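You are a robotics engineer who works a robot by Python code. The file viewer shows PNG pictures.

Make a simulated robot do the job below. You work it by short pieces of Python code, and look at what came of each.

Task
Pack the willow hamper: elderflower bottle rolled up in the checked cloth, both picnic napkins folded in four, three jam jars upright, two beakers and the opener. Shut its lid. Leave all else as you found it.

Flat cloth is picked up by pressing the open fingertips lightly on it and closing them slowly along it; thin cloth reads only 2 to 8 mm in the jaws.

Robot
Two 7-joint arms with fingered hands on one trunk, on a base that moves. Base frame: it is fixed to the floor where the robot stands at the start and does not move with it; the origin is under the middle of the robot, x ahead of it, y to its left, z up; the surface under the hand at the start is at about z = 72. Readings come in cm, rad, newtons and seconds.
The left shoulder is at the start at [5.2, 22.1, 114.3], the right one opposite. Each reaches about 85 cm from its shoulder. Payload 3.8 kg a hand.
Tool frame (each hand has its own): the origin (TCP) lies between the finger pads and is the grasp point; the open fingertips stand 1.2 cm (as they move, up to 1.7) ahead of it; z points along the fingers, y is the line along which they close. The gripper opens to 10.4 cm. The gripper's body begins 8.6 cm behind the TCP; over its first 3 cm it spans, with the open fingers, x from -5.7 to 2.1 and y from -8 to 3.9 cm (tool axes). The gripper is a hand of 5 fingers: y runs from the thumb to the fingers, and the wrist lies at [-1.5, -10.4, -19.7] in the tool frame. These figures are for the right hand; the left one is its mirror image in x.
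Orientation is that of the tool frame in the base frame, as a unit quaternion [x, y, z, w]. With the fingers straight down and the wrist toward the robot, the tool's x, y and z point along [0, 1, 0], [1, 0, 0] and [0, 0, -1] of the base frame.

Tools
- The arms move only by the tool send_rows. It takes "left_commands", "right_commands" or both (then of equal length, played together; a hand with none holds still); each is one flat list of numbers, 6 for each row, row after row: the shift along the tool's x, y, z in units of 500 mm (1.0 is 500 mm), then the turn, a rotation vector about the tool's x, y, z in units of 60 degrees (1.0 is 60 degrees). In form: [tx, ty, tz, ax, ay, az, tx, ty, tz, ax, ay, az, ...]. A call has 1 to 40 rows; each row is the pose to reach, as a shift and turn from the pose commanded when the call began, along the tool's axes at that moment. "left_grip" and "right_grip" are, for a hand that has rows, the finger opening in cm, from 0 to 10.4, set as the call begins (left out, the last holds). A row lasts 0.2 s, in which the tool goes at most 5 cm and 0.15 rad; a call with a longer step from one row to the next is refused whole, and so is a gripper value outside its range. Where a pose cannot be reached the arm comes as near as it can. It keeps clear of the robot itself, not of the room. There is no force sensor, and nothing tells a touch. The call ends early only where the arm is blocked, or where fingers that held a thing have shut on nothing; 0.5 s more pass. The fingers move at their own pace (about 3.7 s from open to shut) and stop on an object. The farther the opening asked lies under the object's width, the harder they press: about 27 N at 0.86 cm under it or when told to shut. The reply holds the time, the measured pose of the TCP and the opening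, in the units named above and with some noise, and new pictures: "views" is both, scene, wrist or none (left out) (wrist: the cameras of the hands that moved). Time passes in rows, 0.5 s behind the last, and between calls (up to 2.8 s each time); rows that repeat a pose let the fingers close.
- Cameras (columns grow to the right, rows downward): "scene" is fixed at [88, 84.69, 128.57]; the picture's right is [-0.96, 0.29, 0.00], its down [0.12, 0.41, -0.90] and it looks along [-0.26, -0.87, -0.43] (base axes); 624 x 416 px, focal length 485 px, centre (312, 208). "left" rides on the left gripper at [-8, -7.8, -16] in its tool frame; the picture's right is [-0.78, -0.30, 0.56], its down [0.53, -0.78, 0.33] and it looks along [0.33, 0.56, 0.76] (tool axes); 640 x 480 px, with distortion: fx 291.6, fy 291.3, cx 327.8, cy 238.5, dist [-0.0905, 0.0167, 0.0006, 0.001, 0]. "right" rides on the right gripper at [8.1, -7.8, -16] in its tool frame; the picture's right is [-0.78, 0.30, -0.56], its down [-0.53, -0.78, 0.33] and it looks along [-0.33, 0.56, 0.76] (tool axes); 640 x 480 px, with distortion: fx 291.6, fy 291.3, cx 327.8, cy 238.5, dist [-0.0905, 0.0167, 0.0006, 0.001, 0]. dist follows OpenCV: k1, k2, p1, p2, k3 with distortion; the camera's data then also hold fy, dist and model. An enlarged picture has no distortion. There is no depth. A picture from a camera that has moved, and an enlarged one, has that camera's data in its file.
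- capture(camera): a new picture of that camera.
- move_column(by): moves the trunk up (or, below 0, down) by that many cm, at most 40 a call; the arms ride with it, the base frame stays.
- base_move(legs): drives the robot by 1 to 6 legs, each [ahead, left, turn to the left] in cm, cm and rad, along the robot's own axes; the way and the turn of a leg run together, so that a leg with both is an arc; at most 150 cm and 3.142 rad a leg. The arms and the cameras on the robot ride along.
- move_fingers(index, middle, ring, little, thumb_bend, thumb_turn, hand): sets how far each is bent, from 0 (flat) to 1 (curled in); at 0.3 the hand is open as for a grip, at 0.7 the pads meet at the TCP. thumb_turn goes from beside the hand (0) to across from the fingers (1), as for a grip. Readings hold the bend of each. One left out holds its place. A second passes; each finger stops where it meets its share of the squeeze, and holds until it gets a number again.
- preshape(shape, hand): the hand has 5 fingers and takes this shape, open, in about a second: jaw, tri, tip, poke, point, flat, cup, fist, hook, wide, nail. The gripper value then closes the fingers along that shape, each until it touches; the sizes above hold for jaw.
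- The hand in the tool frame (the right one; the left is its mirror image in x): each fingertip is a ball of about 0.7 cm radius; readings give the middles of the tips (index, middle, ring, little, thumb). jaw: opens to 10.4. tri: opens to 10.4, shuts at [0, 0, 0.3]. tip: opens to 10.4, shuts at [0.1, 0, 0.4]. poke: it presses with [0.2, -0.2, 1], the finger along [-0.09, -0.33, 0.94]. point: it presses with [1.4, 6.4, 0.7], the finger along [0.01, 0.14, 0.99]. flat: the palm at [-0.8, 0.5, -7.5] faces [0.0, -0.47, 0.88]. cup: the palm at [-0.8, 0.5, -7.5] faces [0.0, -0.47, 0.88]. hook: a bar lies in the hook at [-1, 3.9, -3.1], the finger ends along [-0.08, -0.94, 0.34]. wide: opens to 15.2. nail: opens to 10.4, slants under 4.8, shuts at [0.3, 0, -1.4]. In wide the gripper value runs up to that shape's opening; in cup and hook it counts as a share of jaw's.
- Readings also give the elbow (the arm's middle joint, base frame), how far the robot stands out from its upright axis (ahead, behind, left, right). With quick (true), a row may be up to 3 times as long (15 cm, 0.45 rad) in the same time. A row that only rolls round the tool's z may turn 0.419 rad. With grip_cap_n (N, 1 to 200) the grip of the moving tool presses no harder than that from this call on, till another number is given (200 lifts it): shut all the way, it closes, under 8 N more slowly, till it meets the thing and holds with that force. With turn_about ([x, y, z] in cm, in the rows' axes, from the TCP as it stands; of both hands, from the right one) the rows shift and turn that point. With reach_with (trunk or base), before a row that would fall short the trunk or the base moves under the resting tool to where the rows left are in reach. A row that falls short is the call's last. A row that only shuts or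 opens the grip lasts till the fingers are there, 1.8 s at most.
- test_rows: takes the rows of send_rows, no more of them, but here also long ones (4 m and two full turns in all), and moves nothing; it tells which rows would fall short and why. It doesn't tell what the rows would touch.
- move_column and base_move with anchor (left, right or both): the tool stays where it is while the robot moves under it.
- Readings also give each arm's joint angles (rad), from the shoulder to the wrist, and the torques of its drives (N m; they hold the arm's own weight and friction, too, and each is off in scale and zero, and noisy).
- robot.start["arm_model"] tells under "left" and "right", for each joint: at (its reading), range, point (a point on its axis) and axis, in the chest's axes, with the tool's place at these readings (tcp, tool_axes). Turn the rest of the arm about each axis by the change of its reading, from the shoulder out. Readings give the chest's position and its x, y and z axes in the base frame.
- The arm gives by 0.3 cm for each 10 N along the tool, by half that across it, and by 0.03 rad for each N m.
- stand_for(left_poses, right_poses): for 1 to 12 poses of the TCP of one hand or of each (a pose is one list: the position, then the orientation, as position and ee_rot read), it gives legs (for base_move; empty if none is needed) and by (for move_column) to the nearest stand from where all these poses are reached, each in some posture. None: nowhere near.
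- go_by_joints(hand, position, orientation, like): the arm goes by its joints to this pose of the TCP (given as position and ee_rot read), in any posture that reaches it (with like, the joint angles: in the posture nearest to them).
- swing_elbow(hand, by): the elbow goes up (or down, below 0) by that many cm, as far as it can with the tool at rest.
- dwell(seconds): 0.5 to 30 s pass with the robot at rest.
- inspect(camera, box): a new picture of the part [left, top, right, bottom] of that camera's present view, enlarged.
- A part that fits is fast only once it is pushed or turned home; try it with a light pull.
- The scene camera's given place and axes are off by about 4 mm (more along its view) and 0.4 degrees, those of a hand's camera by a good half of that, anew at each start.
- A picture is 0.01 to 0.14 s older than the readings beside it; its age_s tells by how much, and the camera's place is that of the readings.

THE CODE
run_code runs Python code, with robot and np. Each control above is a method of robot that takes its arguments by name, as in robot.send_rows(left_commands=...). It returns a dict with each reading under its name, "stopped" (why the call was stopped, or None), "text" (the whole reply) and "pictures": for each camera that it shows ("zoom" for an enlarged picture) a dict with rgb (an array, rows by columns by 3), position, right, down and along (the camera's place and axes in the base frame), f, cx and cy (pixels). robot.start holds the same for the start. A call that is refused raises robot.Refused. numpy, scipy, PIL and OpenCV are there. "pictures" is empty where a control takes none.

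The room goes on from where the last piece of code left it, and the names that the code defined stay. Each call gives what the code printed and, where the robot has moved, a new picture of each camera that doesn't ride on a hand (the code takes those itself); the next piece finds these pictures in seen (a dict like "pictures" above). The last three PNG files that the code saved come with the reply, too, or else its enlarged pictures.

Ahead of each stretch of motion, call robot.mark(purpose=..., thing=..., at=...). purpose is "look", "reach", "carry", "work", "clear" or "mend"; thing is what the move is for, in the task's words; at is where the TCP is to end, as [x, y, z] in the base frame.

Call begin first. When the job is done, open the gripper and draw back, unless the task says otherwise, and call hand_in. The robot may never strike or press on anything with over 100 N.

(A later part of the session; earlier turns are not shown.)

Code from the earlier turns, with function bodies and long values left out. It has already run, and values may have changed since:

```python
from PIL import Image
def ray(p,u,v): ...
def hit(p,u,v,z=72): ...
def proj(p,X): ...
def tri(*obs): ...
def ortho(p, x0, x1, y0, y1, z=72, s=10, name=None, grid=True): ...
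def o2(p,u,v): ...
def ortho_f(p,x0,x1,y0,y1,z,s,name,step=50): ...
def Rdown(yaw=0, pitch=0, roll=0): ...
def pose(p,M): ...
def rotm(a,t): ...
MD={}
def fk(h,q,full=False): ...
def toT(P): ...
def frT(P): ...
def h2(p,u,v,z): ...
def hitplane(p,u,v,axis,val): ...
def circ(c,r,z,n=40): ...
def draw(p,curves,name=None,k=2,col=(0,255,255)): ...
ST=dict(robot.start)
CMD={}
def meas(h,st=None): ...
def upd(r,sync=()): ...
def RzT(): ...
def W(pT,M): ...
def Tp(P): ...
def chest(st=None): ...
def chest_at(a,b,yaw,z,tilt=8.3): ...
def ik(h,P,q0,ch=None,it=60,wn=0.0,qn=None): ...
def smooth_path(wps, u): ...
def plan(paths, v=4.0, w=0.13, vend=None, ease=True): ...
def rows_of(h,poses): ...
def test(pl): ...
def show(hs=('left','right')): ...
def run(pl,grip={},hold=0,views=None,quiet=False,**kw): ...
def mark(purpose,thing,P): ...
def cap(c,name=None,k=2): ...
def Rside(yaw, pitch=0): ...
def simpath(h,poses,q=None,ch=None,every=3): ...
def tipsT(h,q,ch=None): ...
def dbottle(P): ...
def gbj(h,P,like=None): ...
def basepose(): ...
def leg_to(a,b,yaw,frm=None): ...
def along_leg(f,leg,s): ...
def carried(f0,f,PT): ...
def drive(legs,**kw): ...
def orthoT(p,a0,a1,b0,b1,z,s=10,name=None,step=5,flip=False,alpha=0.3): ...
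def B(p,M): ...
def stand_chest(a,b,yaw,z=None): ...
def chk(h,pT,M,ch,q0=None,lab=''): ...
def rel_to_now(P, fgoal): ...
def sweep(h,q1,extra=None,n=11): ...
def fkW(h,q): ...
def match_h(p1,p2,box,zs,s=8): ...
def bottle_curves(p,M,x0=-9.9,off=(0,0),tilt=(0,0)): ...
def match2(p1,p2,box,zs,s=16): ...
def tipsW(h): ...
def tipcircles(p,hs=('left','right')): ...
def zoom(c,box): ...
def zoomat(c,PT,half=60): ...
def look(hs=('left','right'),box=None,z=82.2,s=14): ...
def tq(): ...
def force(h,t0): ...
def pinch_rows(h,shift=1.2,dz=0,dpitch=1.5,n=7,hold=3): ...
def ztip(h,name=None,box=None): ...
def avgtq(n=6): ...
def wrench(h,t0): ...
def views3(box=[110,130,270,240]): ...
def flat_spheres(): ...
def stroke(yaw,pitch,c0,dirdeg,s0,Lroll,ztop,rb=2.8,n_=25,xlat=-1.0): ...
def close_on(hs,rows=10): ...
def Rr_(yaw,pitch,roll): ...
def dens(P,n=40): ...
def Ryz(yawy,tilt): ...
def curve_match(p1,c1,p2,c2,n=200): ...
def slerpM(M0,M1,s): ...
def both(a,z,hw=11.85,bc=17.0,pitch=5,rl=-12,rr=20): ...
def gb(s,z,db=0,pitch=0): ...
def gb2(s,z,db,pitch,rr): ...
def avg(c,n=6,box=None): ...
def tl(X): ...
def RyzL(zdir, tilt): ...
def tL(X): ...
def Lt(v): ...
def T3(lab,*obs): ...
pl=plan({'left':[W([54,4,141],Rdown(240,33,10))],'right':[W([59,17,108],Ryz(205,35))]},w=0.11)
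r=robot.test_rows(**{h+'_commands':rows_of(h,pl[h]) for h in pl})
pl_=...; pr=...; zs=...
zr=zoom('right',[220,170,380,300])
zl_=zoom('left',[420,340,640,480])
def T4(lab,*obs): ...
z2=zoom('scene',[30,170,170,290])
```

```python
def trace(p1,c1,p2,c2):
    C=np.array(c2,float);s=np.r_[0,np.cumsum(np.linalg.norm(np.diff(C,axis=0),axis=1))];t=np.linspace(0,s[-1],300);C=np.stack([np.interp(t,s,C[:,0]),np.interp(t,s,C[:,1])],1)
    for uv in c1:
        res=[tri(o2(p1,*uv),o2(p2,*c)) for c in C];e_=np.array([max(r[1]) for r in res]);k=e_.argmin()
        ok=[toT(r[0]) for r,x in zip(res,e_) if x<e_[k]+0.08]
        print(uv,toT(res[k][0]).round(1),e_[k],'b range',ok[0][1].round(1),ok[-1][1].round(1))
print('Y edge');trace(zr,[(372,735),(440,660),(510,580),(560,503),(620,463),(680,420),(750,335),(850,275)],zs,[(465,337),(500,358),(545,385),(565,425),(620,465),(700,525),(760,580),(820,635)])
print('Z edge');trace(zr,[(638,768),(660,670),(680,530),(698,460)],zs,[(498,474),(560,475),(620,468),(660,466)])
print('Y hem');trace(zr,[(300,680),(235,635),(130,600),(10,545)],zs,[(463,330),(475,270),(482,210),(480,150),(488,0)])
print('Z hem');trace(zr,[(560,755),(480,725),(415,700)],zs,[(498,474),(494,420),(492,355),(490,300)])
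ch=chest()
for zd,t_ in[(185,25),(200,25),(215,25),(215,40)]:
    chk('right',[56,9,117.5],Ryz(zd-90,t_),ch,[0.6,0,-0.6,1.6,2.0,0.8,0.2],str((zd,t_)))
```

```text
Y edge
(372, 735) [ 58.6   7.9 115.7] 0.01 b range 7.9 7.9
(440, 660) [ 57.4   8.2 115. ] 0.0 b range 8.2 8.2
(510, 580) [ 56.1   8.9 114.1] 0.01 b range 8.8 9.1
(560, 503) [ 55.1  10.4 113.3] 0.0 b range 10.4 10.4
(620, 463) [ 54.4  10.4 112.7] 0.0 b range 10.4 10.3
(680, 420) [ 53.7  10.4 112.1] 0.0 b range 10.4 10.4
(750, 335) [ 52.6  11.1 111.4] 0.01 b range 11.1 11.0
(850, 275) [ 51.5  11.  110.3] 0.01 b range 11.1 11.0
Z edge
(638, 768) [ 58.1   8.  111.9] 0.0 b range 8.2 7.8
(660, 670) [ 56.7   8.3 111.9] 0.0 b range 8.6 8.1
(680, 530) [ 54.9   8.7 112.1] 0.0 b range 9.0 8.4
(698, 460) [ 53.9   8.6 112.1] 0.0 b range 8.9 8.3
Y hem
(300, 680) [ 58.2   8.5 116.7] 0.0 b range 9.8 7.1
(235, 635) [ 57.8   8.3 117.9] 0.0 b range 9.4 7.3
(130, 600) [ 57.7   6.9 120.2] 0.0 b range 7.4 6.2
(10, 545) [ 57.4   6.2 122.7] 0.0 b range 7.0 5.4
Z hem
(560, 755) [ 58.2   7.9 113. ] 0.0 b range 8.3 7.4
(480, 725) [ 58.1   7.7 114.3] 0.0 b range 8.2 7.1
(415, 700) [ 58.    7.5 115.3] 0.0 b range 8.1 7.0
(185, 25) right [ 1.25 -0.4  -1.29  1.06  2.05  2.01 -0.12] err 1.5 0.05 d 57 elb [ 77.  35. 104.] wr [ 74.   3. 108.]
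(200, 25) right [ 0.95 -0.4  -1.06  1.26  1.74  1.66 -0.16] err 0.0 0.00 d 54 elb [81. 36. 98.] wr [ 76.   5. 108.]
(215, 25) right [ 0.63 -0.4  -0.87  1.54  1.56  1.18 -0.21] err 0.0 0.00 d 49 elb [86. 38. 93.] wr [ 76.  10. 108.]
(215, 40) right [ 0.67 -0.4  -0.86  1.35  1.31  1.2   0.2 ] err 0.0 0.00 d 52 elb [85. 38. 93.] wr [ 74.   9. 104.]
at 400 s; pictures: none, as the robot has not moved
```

```python
Mc=Ryz(250,70)
pl=plan({'left':[W([54,4,145],Rdown(226,33,10))],'right':[W([58.3,8.5,112.3],Mc)]},v=2.5,w=0.11)
r=robot.test_rows(**{h+'_commands':rows_of(h,pl[h]) for h in pl});print(len(pl['right']),r['text'].split('\n')[0])
q=simpath('right',pl['right'],every=1);q=simpath('left',pl['left'],every=50)
```

```text
11 every row is in reach
0 [ 0.45  0.26 -0.54  1.74  2.45 -0.48  0.12] 0.0 0.00 elb [84.85 57.23 88.29] wr [61.72 34.88 95.39]
1 [ 0.49  0.22 -0.55  1.69  2.48 -0.53  0.16] 0.0 0.00 elb [84.15 56.1  88.5 ] wr [60.92 33.72 95.17]
2 [ 0.52  0.19 -0.57  1.62  2.52 -0.59  0.19] 0.0 0.00 elb [83.41 54.79 88.8 ] wr [60.1  32.33 94.92]
3 [ 0.56  0.15 -0.58  1.55  2.56 -0.65  0.23] 0.0 0.00 elb [82.72 53.42 89.15] wr [59.36 30.86 94.66]
4 [ 0.59  0.1  -0.59  1.48  2.6  -0.71  0.27] 0.0 0.00 elb [82.09 51.99 89.58] wr [58.71 29.3  94.39]
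5 [ 0.63  0.06 -0.6   1.4   2.64 -0.77  0.31] 0.0 0.00 elb [81.51 50.52 90.08] wr [58.14 27.66 94.13]
6 [ 0.66  0.01 -0.61  1.33  2.68 -0.83  0.34] 0.0 0.00 elb [80.98 49.01 90.67] wr [57.67 25.96 93.88]
7 [ 0.7  -0.03 -0.62  1.25  2.72 -0.89  0.38] 0.0 0.00 elb [80.51 47.45 91.36] wr [57.3  24.2  93.65]
8 [ 0.74 -0.09 -0.62  1.16  2.76 -0.95  0.42] 0.0 0.00 elb [80.11 45.86 92.15] wr [57.04 22.39 93.45]
9 [ 0.77 -0.13 -0.63  1.08  2.79 -1.01  0.46] 0.0 0.00 elb [79.79 44.41 92.95] wr [56.9  20.73 93.3 ]
10 [ 0.78 -0.15 -0.63  1.05  2.8  -1.03  0.47] 0.0 0.00 elb [79.69 43.88 93.27] wr [56.87 20.14 93.25]
0 [ 2.48  0.11 -1.64  0.87  0.8  -1.98  1.02] 0.0 0.00 elb [ 85.6    5.92 135.05] wr [ 62.21  21.77 151.96]
10 [ 2.53  0.19 -1.55  0.93  0.85 -1.84  0.88] 0.0 0.00 elb [ 87.45   3.71 136.2 ] wr [ 66.14  19.36 155.82]
at 400 s; pictures: scene
```

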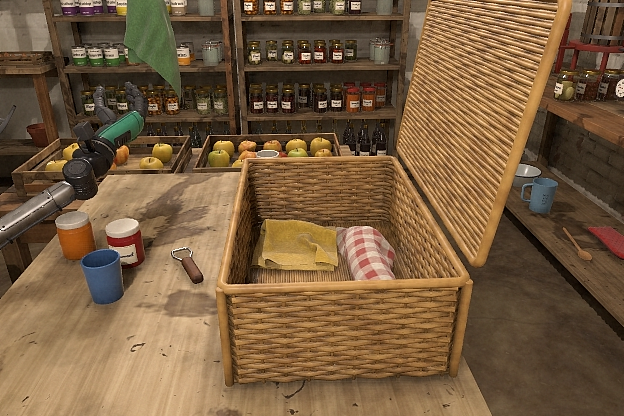

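```python
show()
p=cap('scene','s.png'); pr=cap('right','r.png'); pL=cap('left','l.png')
import inspect
```

```text
left T [ 53.93   3.98 141.01] err [-0.07 -0.02  0.01] 0.005 grip 0.0 bend [0.7, 0.7, 0.72, 0.72, 0.72, 1.0] q [ 2.48  0.1  -1.64  0.85  0.8  -1.98  1.01] elb [ 85.44   6.14 134.99]
right T [ 58.94  17.07 108.05] err [-0.06  0.07  0.05] 0.003 grip 3.93 bend [0.54, 0.55, 0.54, 0.55, 0.55, 1.0] q [ 0.44  0.27 -0.54  1.76  2.44 -0.46  0.12] elb [85.01 57.72 88.28]
at 400 s; pictures: s.png, r.png, l.png
```

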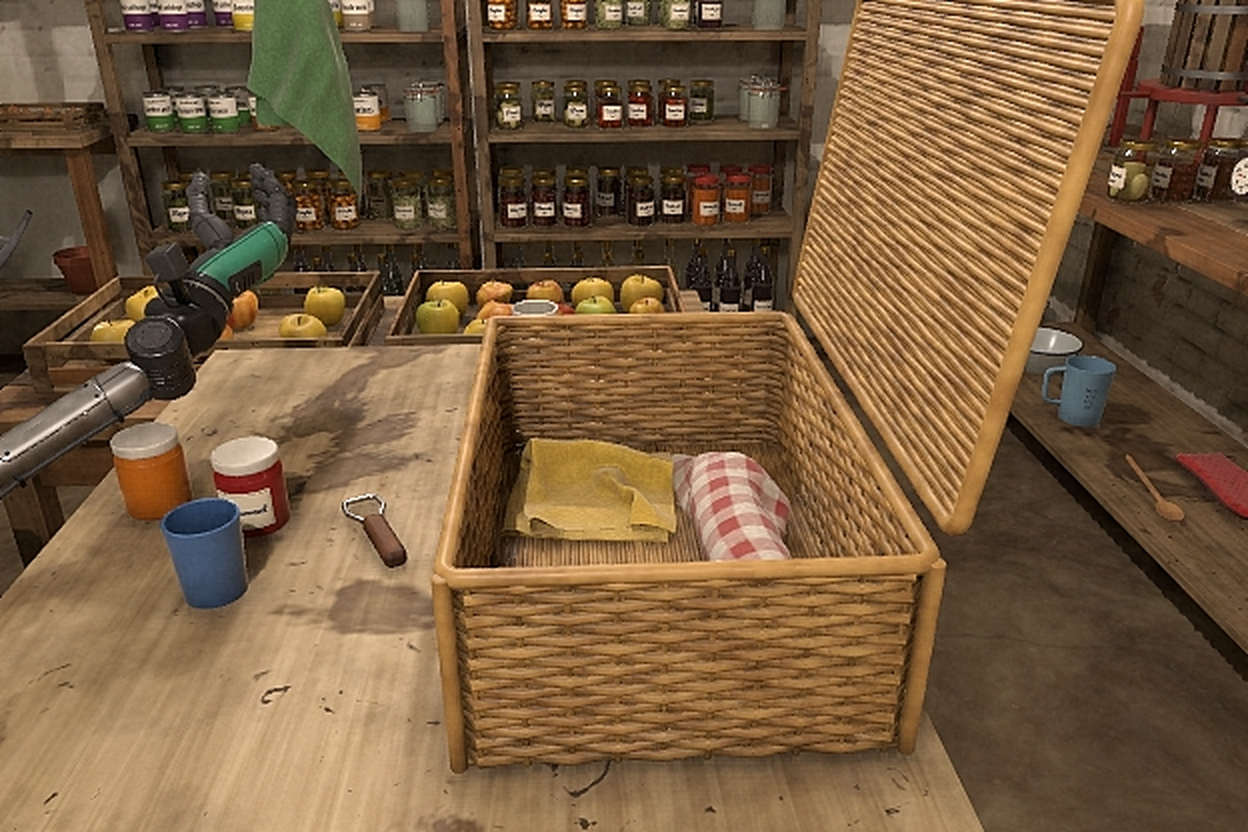

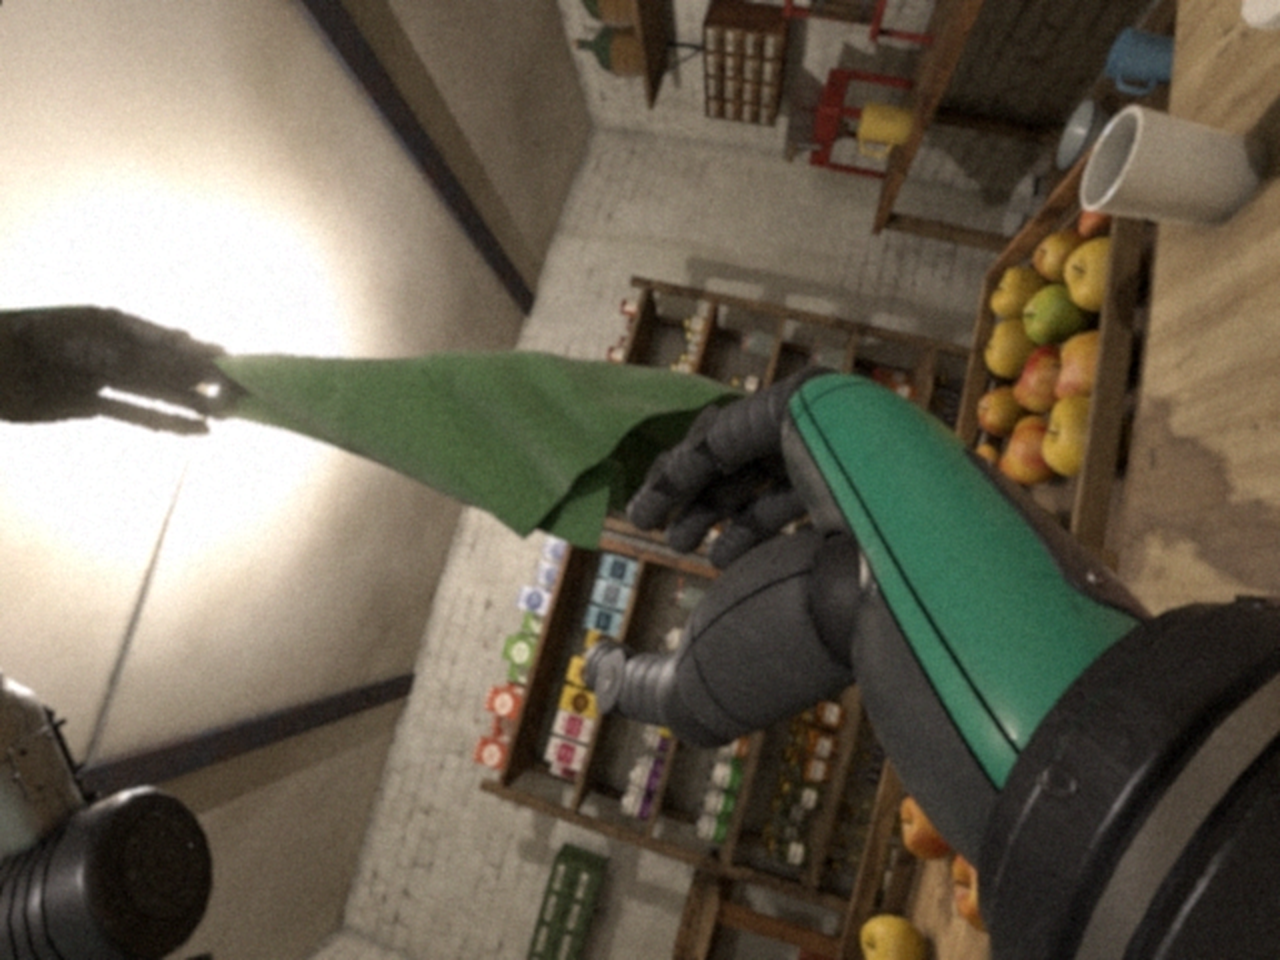

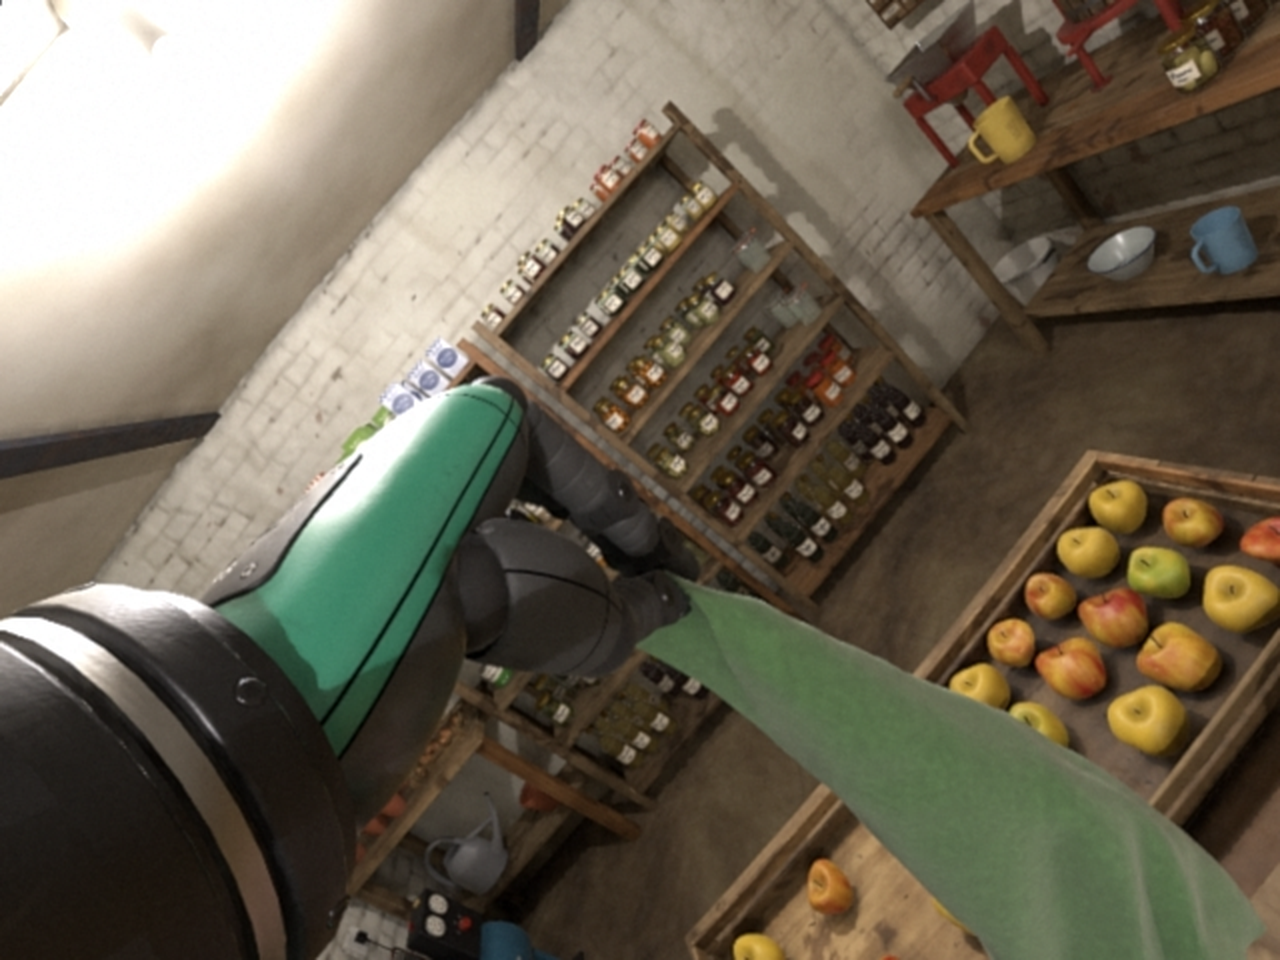

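```python
print({k:ST[k] for k in ST if 'chest' in k or 'trunk' in k or 'column' in k})
JARS={'quince':(63.5,38.6),'red':(53.6,42.3),'blue':(54.1,52.6)}
def clear(h,poses,q=None,ch=None,every=2,obs=JARS):
    q=np.array(ST[h+'_joint angles']) if q is None else q
    for i,P in enumerate(poses):
        q,e_,a_,J=ik(h,P,q,ch)
        if i%every==0 or i==len(poses)-1 or e_>0.3:
            E,Wr=np.array(J[3]),np.array(J[5]);T_=toT(P[0]);M_=RzT().T@P[1]
            camp=T_+M_@np.array([8.1 if h=='right' else -8,-7.8,-16])
            pts=np.r_[E+np.linspace(0,1,30)[:,None]*(Wr-E),[camp]]
            o=[]
            for k,(a,b) in obs.items():
                r=np.maximum(0,np.hypot(pts[:,0]-a,pts[:,1]-b)-3.1);dz=np.maximum(0,pts[:,2]-89.3)
                o.append('%s %.1f'%(k,np.hypot(r,dz).min()))
            print(i,np.round(q,2),'e%.1f'%e_,'elb',np.round(E,1),'wr',np.round(Wr,1),'cam',np.round(camp,1),*o)
    return q
clear('right',[CMD['right']])
clear('right',pl['right'])
simpath('left',pl['left'])
```

```text
{'trunk travel left (down, up)': [-22.5, 23.1], 'chest position': [146.48, -18.22, 115.28], 'chest axes': [[-0.99, 0.0116, -0.1403], [-0.0117, -0.9999, -0.0002], [-0.1403, 0.0015, 0.9901]]}
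0 [ 0.44  0.27 -0.54  1.76  2.43 -0.46  0.11] e0.0 elb [85.1 57.6 88.2] wr [62.  35.3 95.5] cam [ 58.6  36.4 105.5] quince 4.7 red 10.0 blue 15.5
0 [ 0.45  0.26 -0.54  1.74  2.45 -0.48  0.12] e0.0 elb [84.8 57.2 88.3] wr [61.7 34.9 95.4] cam [ 58.1  36.  105.3] quince 4.5 red 9.9 blue 15.6
2 [ 0.52  0.19 -0.57  1.62  2.52 -0.59  0.19] e0.0 elb [83.4 54.8 88.8] wr [60.1 32.3 94.9] cam [ 55.4  33.7 104.4] quince 3.8 red 10.0 blue 16.1
4 [ 0.59  0.1  -0.59  1.48  2.6  -0.71  0.27] e0.0 elb [82.1 52.  89.6] wr [58.7 29.3 94.4] cam [ 52.9  30.6 103.2] quince 3.4 red 10.7 blue 17.1
6 [ 0.66  0.01 -0.61  1.33  2.68 -0.83  0.34] e0.0 elb [81.  49.  90.7] wr [57.7 26.  93.9] cam [ 50.8  27.  101.9] quince 3.7 red 12.0 blue 18.6
8 [ 0.74 -0.09 -0.62  1.16  2.76 -0.95  0.42] e0.0 elb [80.1 45.9 92.1] wr [57.  22.4 93.4] cam [ 49.3  22.9 100.7] quince 5.1 red 13.8 blue 20.5
10 [ 0.78 -0.15 -0.63  1.05  2.8  -1.03  0.47] e0.0 elb [79.7 43.9 93.3] wr [56.9 20.1 93.3] cam [ 48.7  20.3 100. ] quince 6.3 red 15.1 blue 21.8
0 [ 2.48  0.11 -1.64  0.87  0.8  -1.98  1.02] 0.0 0.00 elb [ 85.6    5.92 135.05] wr [ 62.21  21.77 151.96]
3 [ 2.5   0.14 -1.61  0.9   0.81 -1.94  0.98] 0.0 0.00 elb [ 86.22   5.14 135.48] wr [ 63.52  21.11 153.18]
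6 [ 2.52  0.17 -1.58  0.92  0.83 -1.89  0.93] 0.0 0.00 elb [ 86.84   4.4  135.86] wr [ 64.82  20.32 154.46]
9 [ 2.53  0.19 -1.56  0.93  0.85 -1.85  0.88] 0.0 0.00 elb [ 87.39   3.77 136.17] wr [ 66.01  19.46 155.69]
10 [ 2.53  0.19 -1.55  0.93  0.85 -1.84  0.88] 0.0 0.00 elb [ 87.45   3.71 136.2 ] wr [ 66.14  19.36 155.82]
at 400 s; pictures: none, as the robot has not moved
```

```python
z1=zoom('scene',[105,0,205,100]); z2=zoom('right',[230,190,350,290]); z3=zoom('left',[290,260,410,370])
for i,z in enumerate([z1,z2,z3]): Image.fromarray(z['rgb']).save(f'z{i}.png'); print(z['rgb'].shape)
print(MD['left']['rng'],MD['right']['rng'])
```

```text
(416, 624, 3)
(480, 640, 3)
(480, 640, 3)
[[-1.15  2.97]
 [-0.4   2.57]
 [-2.57  2.57]
 [ 0.03  2.51]
 [-2.86  2.86]
 [-2.01  2.01]
 [-3.    3.  ]] [[-1.15  2.97]
 [-0.4   2.57]
 [-2.57  2.57]
 [ 0.03  2.51]
 [-2.86  2.86]
 [-2.01  2.01]
 [-3.    3.  ]]
at 400 s; pictures: z0.png, z1.png, z2.png
```

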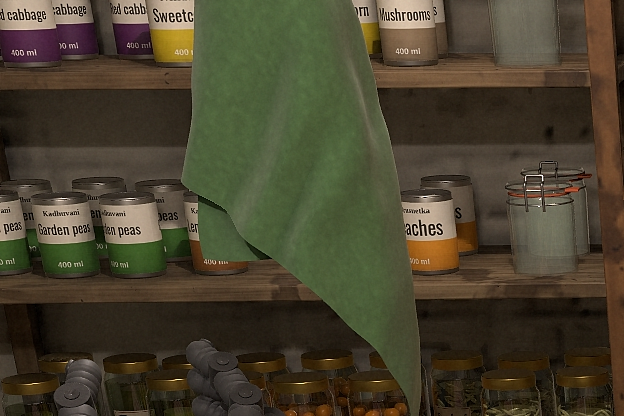

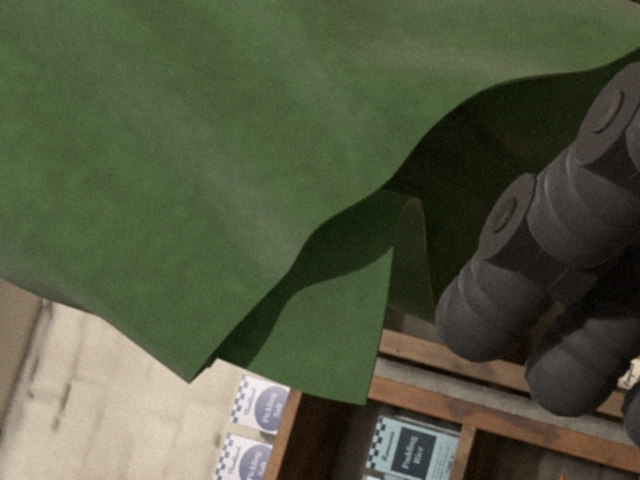

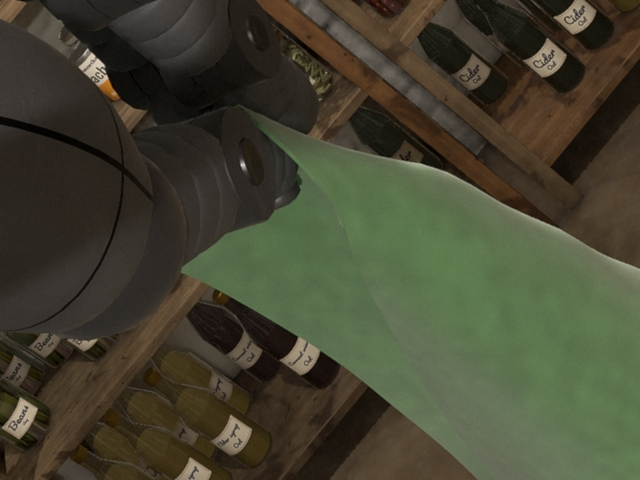

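```python
qL=np.array(ST['left_joint angles']);qR=np.array(ST['right_joint angles'])
_,_,_,J=ik('left',CMD['left'],qL);print(J.round(1));_,_,_,J=ik('right',CMD['right'],qR);print(J.round(1))
def trypose(h,P,q0):
    pl_=plan({h:[P]})[h];q=q0.copy()
    for x in pl_: q,e_,a_,J=ik(h,x,q,it=25)
    return q,e_,a_,J
for pos in [(52,2,127),(46,0,127),(52,-6,127),(52,2,132)]:
  for yaw in (270,290,310):
    o=[]
    for pit in (20,5,-10,-25):
        q,e_,a_,J=trypose('left',W(pos,Rdown(yaw,pit,0)),qL);o.append('p%d e%.1f/%.2f q6 %.2f q7 %.1f'%(pit,e_,a_,q[5],q[6]))
    print(pos,yaw,' | '.join(o))
```

```text
[[104.8  17.3 114.7]
 [106.3  10.5 114.7]
 [100.3   8.3 120.8]
 [ 85.5   6.  135. ]
 [ 77.4   9.5 141.4]
 [ 62.1  21.8 151.8]
 [ 60.1  17.  150. ]]
[[ 98.5  47.  114.7]
 [ 97.1  53.8 114.8]
 [ 94.1  55.5 106.7]
 [ 85.1  57.6  88.2]
 [ 76.8  50.6  88.8]
 [ 62.   35.3  95.5]
 [ 60.5  30.6  98. ]]
(52, 2, 127) 270 p20 e0.0/0.00 q6 -2.01 q7 1.6 | p5 e0.0/0.00 q6 -2.01 q7 1.5 | p-10 e0.2/0.00 q6 -2.01 q7 1.4 | p-25 e0.7/0.08 q6 -2.01 q7 1.4
(52, 2, 127) 290 p20 e2.2/0.13 q6 -2.01 q7 1.8 | p5 e2.1/0.09 q6 -2.01 q7 1.8 | p-10 e1.0/0.13 q6 -1.98 q7 1.8 | p-25 e0.6/0.09 q6 -2.00 q7 1.8
(52, 2, 127) 310 p20 e5.7/0.34 q6 -2.01 q7 2.1 | p5 e4.9/0.24 q6 -2.01 q7 2.2 | p-10 e3.5/0.14 q6 -2.01 q7 2.2 | p-25 e1.2/0.14 q6 -1.97 q7 2.2
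(46, 0, 127) 270 p20 e2.6/0.02 q6 -1.98 q7 1.4 | p5 e3.4/0.06 q6 -2.01 q7 1.4 | p-10 e3.9/0.10 q6 -2.01 q7 1.5 | p-25 e4.4/0.13 q6 -2.01 q7 1.5
(46, 0, 127) 290 p20 e3.5/0.25 q6 -1.94 q7 1.4 | p5 e3.2/0.26 q6 -2.01 q7 1.7 | p-10 e3.3/0.24 q6 -2.01 q7 1.8 | p-25 e3.7/0.18 q6 -1.99 q7 1.7
(46, 0, 127) 310 p20 e3.0/0.55 q6 -2.01 q7 1.8 | p5 e3.3/0.46 q6 -1.99 q7 1.8 | p-10 e4.6/0.34 q6 -2.01 q7 2.0 | p-25 e4.8/0.20 q6 -1.95 q7 2.2
(52, -6, 127) 270 p20 e0.0/0.00 q6 -2.01 q7 1.5 | p5 e0.0/0.00 q6 -2.00 q7 1.4 | p-10 e0.5/0.03 q6 -2.01 q7 1.3 | p-25 e1.7/0.07 q6 -2.01 q7 1.2
(52, -6, 127) 290 p20 e1.2/0.07 q6 -2.01 q7 1.5 | p5 e1.7/0.06 q6 -2.01 q7 1.6 | p-10 e1.3/0.13 q6 -2.01 q7 1.5 | p-25 e1.4/0.13 q6 -2.01 q7 1.5
(52, -6, 127) 310 p20 e4.6/0.30 q6 -2.01 q7 1.6 | p5 e4.3/0.21 q6 -2.01 q7 2.0 | p-10 e2.5/0.28 q6 -2.01 q7 1.9 | p-25 e1.7/0.18 q6 -2.01 q7 1.9
(52, 2, 132) 270 p20 e0.1/0.00 q6 -2.00 q7 1.3 | p5 e0.7/0.06 q6 -2.00 q7 1.2 | p-10 e1.9/0.09 q6 -1.97 q7 1.4 | p-25 e2.7/0.13 q6 -1.94 q7 1.5
(52, 2, 132) 290 p20 e3.1/0.18 q6 -2.01 q7 1.6 | p5 e2.4/0.24 q6 -1.98 q7 1.7 | p-10 e1.8/0.24 q6 -2.01 q7 1.6 | p-25 e1.9/0.22 q6 -2.01 q7 1.7
(52, 2, 132) 310 p20 e6.7/0.43 q6 -2.01 q7 1.5 | p5 e6.2/0.30 q6 -2.01 q7 2.1 | p-10 e3.1/0.39 q6 -1.96 q7 2.1 | p-25 e2.6/0.29 q6 -2.01 q7 2.1
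at 400 s; pictures: none, as the robot has not moved
```

```python
pl=plan({'left':[W([53,3,137],Rdown(255,30,10)),W([52,2,133],Rdown(272,26,10))],
         'right':[W([61,15.5,108.5],Ryz(172,15)),W([60,12.5,105.5],Ryz(137,0))]},v=3.5,w=0.13)
test(pl); q1=simpath('left',pl['left']); q2=clear('right',pl['right'])
```

```text
12 rows: left hand would fall short: row 8, 9, 10, 11, 12 (row 8: the arm is stretched; short by 1.0 cm and 0.07 rad; the last pose is in reach with the trunk moved by 20.0 cm; with reach_with the robot looks for a place from which the rows are in reach)
0 [ 2.48  0.09 -1.64  0.85  0.79 -1.99  1.02] 0.0 0.00 elb [ 85.37   6.24 134.89] wr [ 61.72  21.87 151.64]
3 [ 2.46 -0.01 -1.79  0.68  0.88 -2.01  1.07] 0.0 0.00 elb [ 84.37   9.06 134.22] wr [ 58.52  21.95 150.  ]
6 [ 2.36 -0.26 -1.93  0.19  0.91 -1.96  0.99] 0.1 0.00 elb [ 82.05  15.72 130.48] wr [ 54.89  21.53 148.15]
7 [ 2.39 -0.19 -2.03  0.33  1.03 -2.01  1.09] 0.5 0.03 elb [ 82.31  13.79 131.36] wr [ 54.57  21.3  147.43]
8 [ 2.39 -0.2  -2.14  0.33  1.15 -2.01  1.14] 0.6 0.06 elb [ 82.23  13.86 131.23] wr [ 54.13  21.1  146.79]
9 [ 2.4  -0.21 -2.26  0.33  1.28 -2.01  1.18] 0.9 0.09 elb [ 82.15  13.96 131.09] wr [ 53.72  20.93 146.17]
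10 [ 2.4  -0.23 -2.37  0.33  1.41 -2.01  1.22] 1.1 0.12 elb [ 82.07  14.08 130.95] wr [ 53.36  20.79 145.6 ]
11 [ 2.33 -0.33 -2.57  0.12  1.69 -2.01  1.13] 4.2 0.20 elb [ 80.98  16.37 128.43] wr [ 53.47  21.97 145.63]
0 [ 0.43  0.28 -0.55  1.8   2.41 -0.4   0.11] e0.0 elb [85.3 58.2 88.2] wr [62.8 35.4 95.9] cam [ 59.5  36.4 105.9] quince 5.1 red 10.7 blue 16.0
2 [ 0.44  0.42 -0.68  2.    2.29 -0.01  0.14] e0.0 elb [84.8 61.7 89.3] wr [67.5 35.2 98.3] cam [ 64.5  35.6 108.6] quince 8.5 red 15.4 blue 18.8
4 [ 0.63  0.57 -0.95  2.14  2.38  0.47  0.04] e0.0 elb [80.8 64.4 92.7] wr [ 72.   33.7 100.7] cam [ 69.2  33.4 111. ] quince 12.2 red 19.8 blue 20.8
6 [ 0.72  0.51 -1.07  2.21  2.48  0.86 -0.23] e0.0 elb [79.  62.3 93.2] wr [ 75.8  31.  102.9] cam [ 72.9  29.9 113.1] quince 14.8 red 22.6 blue 21.9
8 [ 0.73  0.33 -1.14  2.16  2.42  1.19 -0.39] e0.0 elb [79.2 57.  91.7] wr [ 79.   26.4 103.8] cam [ 75.5  25.1 113.8] quince 15.3 red 23.7 blue 22.3
10 [ 0.73  0.12 -1.18  2.02  2.29  1.45 -0.47] e0.0 elb [80.1 51.1 91. ] wr [ 80.9  20.8 104. ] cam [ 76.6  19.8 113.7] quince 15.1 red 24.1 blue 23.0
11 [ 0.73  0.09 -1.18  1.98  2.27  1.49 -0.48] e0.0 elb [80.3 50.  91. ] wr [ 81.1  19.8 104. ] cam [ 76.6  18.9 113.6] quince 15.1 red 24.1 blue 23.3
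at 400 s; pictures: scene
```

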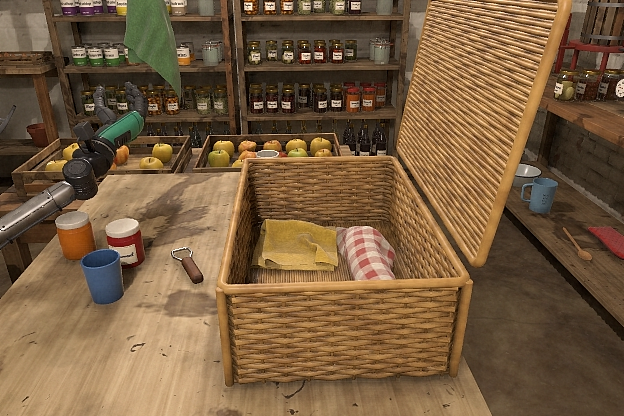

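```python
for pos,yaw,pit,ro in [((56,0,131),270,24,5),((56,-2,130),270,24,0),((56,-2,129),275,20,0),((56,-4,129),275,24,0),((58,-2,129),270,24,8),((55,-4,130),268,26,8),((54,-3,131),272,24,-8)]:
    pl=plan({'left':[W(pos,Rdown(yaw,pit,ro))]},v=3.5,w=0.13)
    print(pos,yaw,pit,ro,end=' ');test(pl);q=qL.copy()
    for x in pl['left']: q,e_,a_,J=ik('left',x,q)
    print('    ',q.round(2),round(e_,1),J[3].round(1),J[5].round(1))
```

```text
(56, 0, 131) 270 24 5 6 rows: every row is in reach
     [ 2.61 -0.02 -2.42  0.82  1.62 -2.01  1.51] 0.0 [ 86.3   8.8 136.2] [ 55.8  17.6 144.8]
(56, -2, 130) 270 24 0 6 rows: every row is in reach
     [ 2.61  0.16 -2.24  1.02  1.45 -2.01  1.64] 0.0 [ 87.5   4.2 136.4] [ 57.5  15.6 143.8]
(56, -2, 129) 275 20 0 7 rows: every row is in reach
     [ 2.6   0.09 -2.35  0.92  1.6  -2.01  1.66] 0.0 [ 86.8   5.7 136.1] [ 56.1  14.6 144. ]
(56, -4, 129) 275 24 0 6 rows: every row is in reach
     [ 2.59  0.14 -2.33  0.97  1.49 -2.01  1.66] 0.0 [ 86.8   4.5 135.9] [ 56.   13.6 142.8]
(58, -2, 129) 270 24 8 6 rows: every row is in reach
     [ 2.66  0.07 -2.44  1.01  1.65 -2.01  1.57] 0.0 [ 87.9   6.4 137.2] [ 56.7  15.6 142.8]
(55, -4, 130) 268 26 8 6 rows: every row is in reach
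     [ 2.52  0.07 -2.31  0.82  1.41 -2.01  1.43] 0.0 [ 85.1   6.1 134.6] [ 54.4  14.1 143.2]
(54, -3, 131) 272 24 -8 6 rows: every row is in reach
     [ 2.53  0.23 -2.06  1.01  1.24 -2.01  1.68] 0.0 [ 86.6   2.2 134.9] [ 57.6  14.5 144.4]
at 400 s; pictures: scene
```

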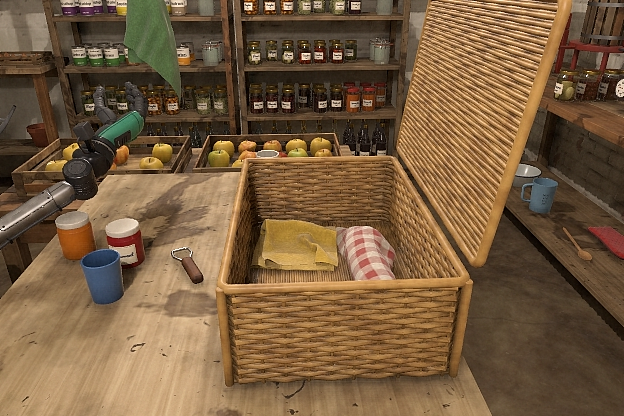

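```python
pl=plan({'left':[W([55,2,136.5],Rdown(254,30,7)),W([55.5,0,131],Rdown(270,25,4))],
         'right':[W([62,15.5,108],Ryz(173,15)),W([62,11.5,104],Ryz(140,0))]},v=3.0,w=0.12)
test(pl); q2=clear('right',pl['right'],every=3)
mark('reach','picnic napkin (second corner)',frT([62,11.5,104]))
run(pl,hold=3)
p=cap('scene','s.png'); pr=cap('right','r.png'); pL=cap('left','l.png')
```

```text
13 rows: every row is in reach
0 [ 0.43  0.28 -0.54  1.8   2.41 -0.41  0.11] e0.0 elb [85.4 58.1 88.2] wr [62.8 35.4 95.8] cam [ 59.4  36.4 105.8] quince 5.0 red 10.6 blue 15.9
3 [ 0.46  0.48 -0.75  2.06  2.28  0.13  0.13] e0.0 elb [84.4 63.1 90. ] wr [69.5 35.  98.7] cam [ 66.6  35.2 108.9] quince 9.6 red 17.1 blue 20.0
6 [ 0.67  0.55 -1.04  2.21  2.45  0.72 -0.17] e0.0 elb [80.2 63.5 92.8] wr [ 75.3  32.2 101.9] cam [ 72.5  31.3 112.1] quince 14.4 red 22.4 blue 22.3
9 [ 0.67  0.31 -1.15  2.17  2.37  1.18 -0.41] e0.0 elb [80.5 56.7 90.7] wr [ 80.3  26.1 102.9] cam [ 76.7  24.7 112.8] quince 15.9 red 24.6 blue 23.5
12 [ 0.66  0.08 -1.2   1.99  2.22  1.44 -0.48] e0.0 elb [82.  50.3 89.8] wr [ 82.7  19.9 102.5] cam [ 78.3  18.7 112.1] quince 16.4 red 25.7 blue 24.9
left T [ 55.37   0.06 130.96] err [-0.13  0.06 -0.04] 0.005 grip 0.0 bend [0.69, 0.7, 0.72, 0.72, 0.72, 1.0] q [ 2.59 -0.01 -2.38  0.81  1.56 -2.01  1.51] elb [ 85.89   8.7  135.69]
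right T [ 61.99  11.62 104.03] err [-0.01  0.12  0.03] 0.005 grip 3.93 bend [0.54, 0.55, 0.54, 0.55, 0.55, 1.0] q [ 0.63  0.08 -1.18  2.    2.21  1.41 -0.5 ] elb [82.7  50.21 89.3 ]
at 408 s; pictures: scene, s.png, r.png, l.png
```

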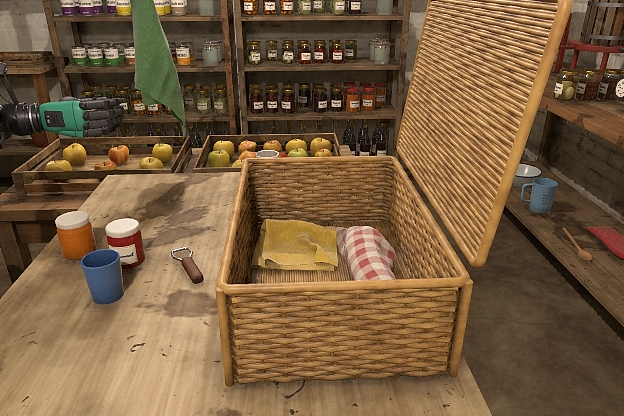

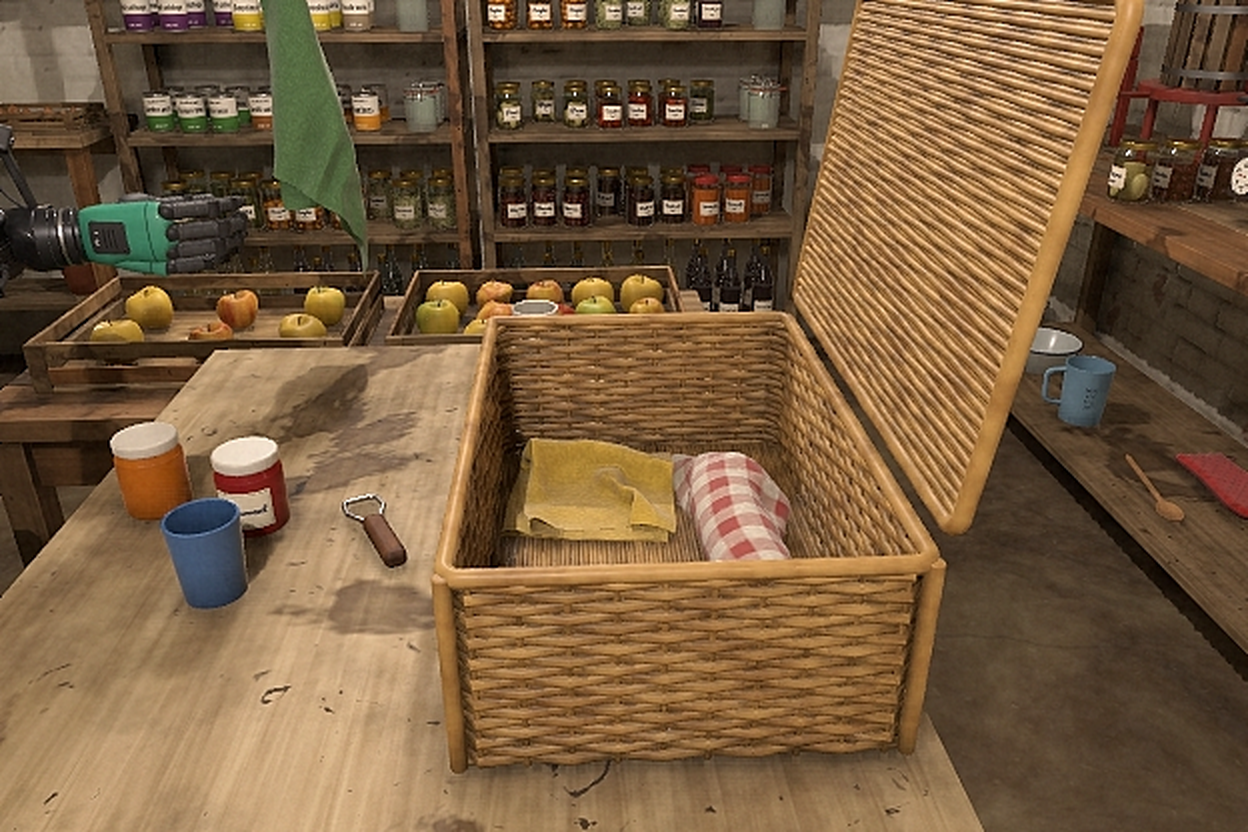

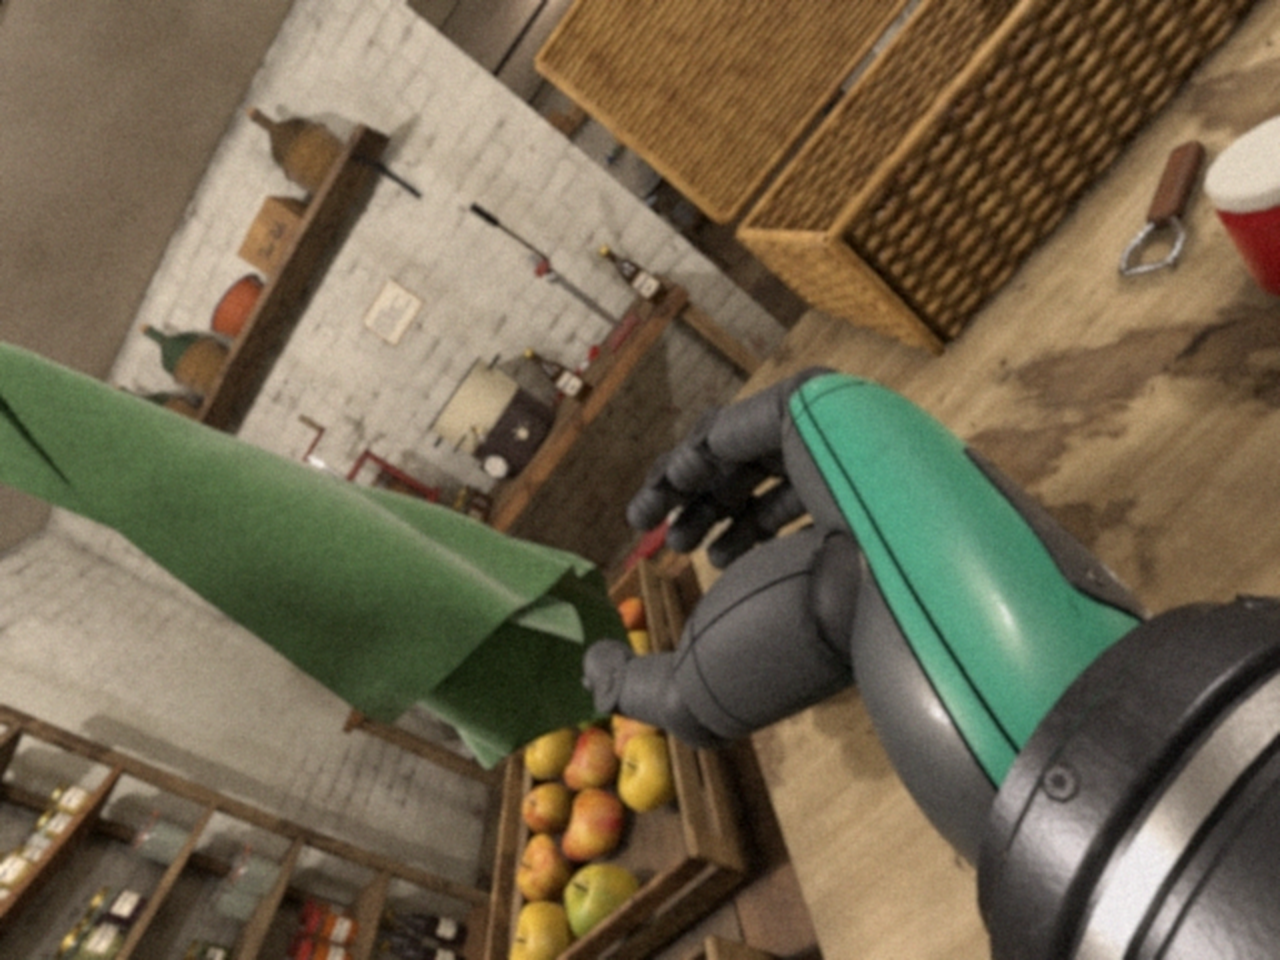

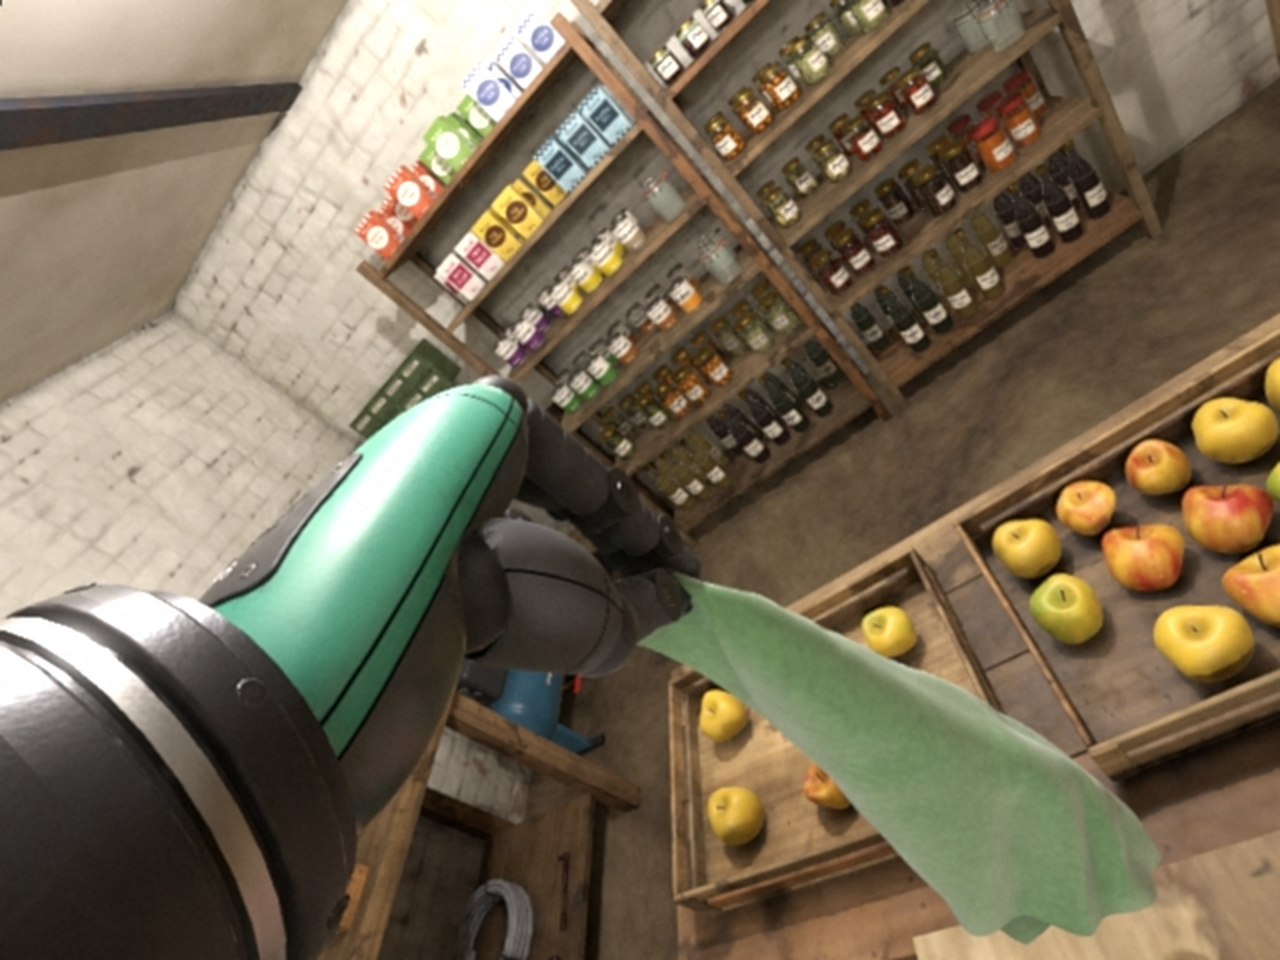

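```python
z1=zoom('scene',[110,50,215,120]); z2=zoom('right',[140,250,340,400]); z3=zoom('left',[450,380,590,480])
for i,z in enumerate([z1,z2,z3]): Image.fromarray(z['rgb']).resize((z['rgb'].shape[1]*2,z['rgb'].shape[0]*2),Image.LANCZOS).save(f'z{i}.png')
```

```text
at 408 s; pictures: z0.png, z1.png, z2.png
```

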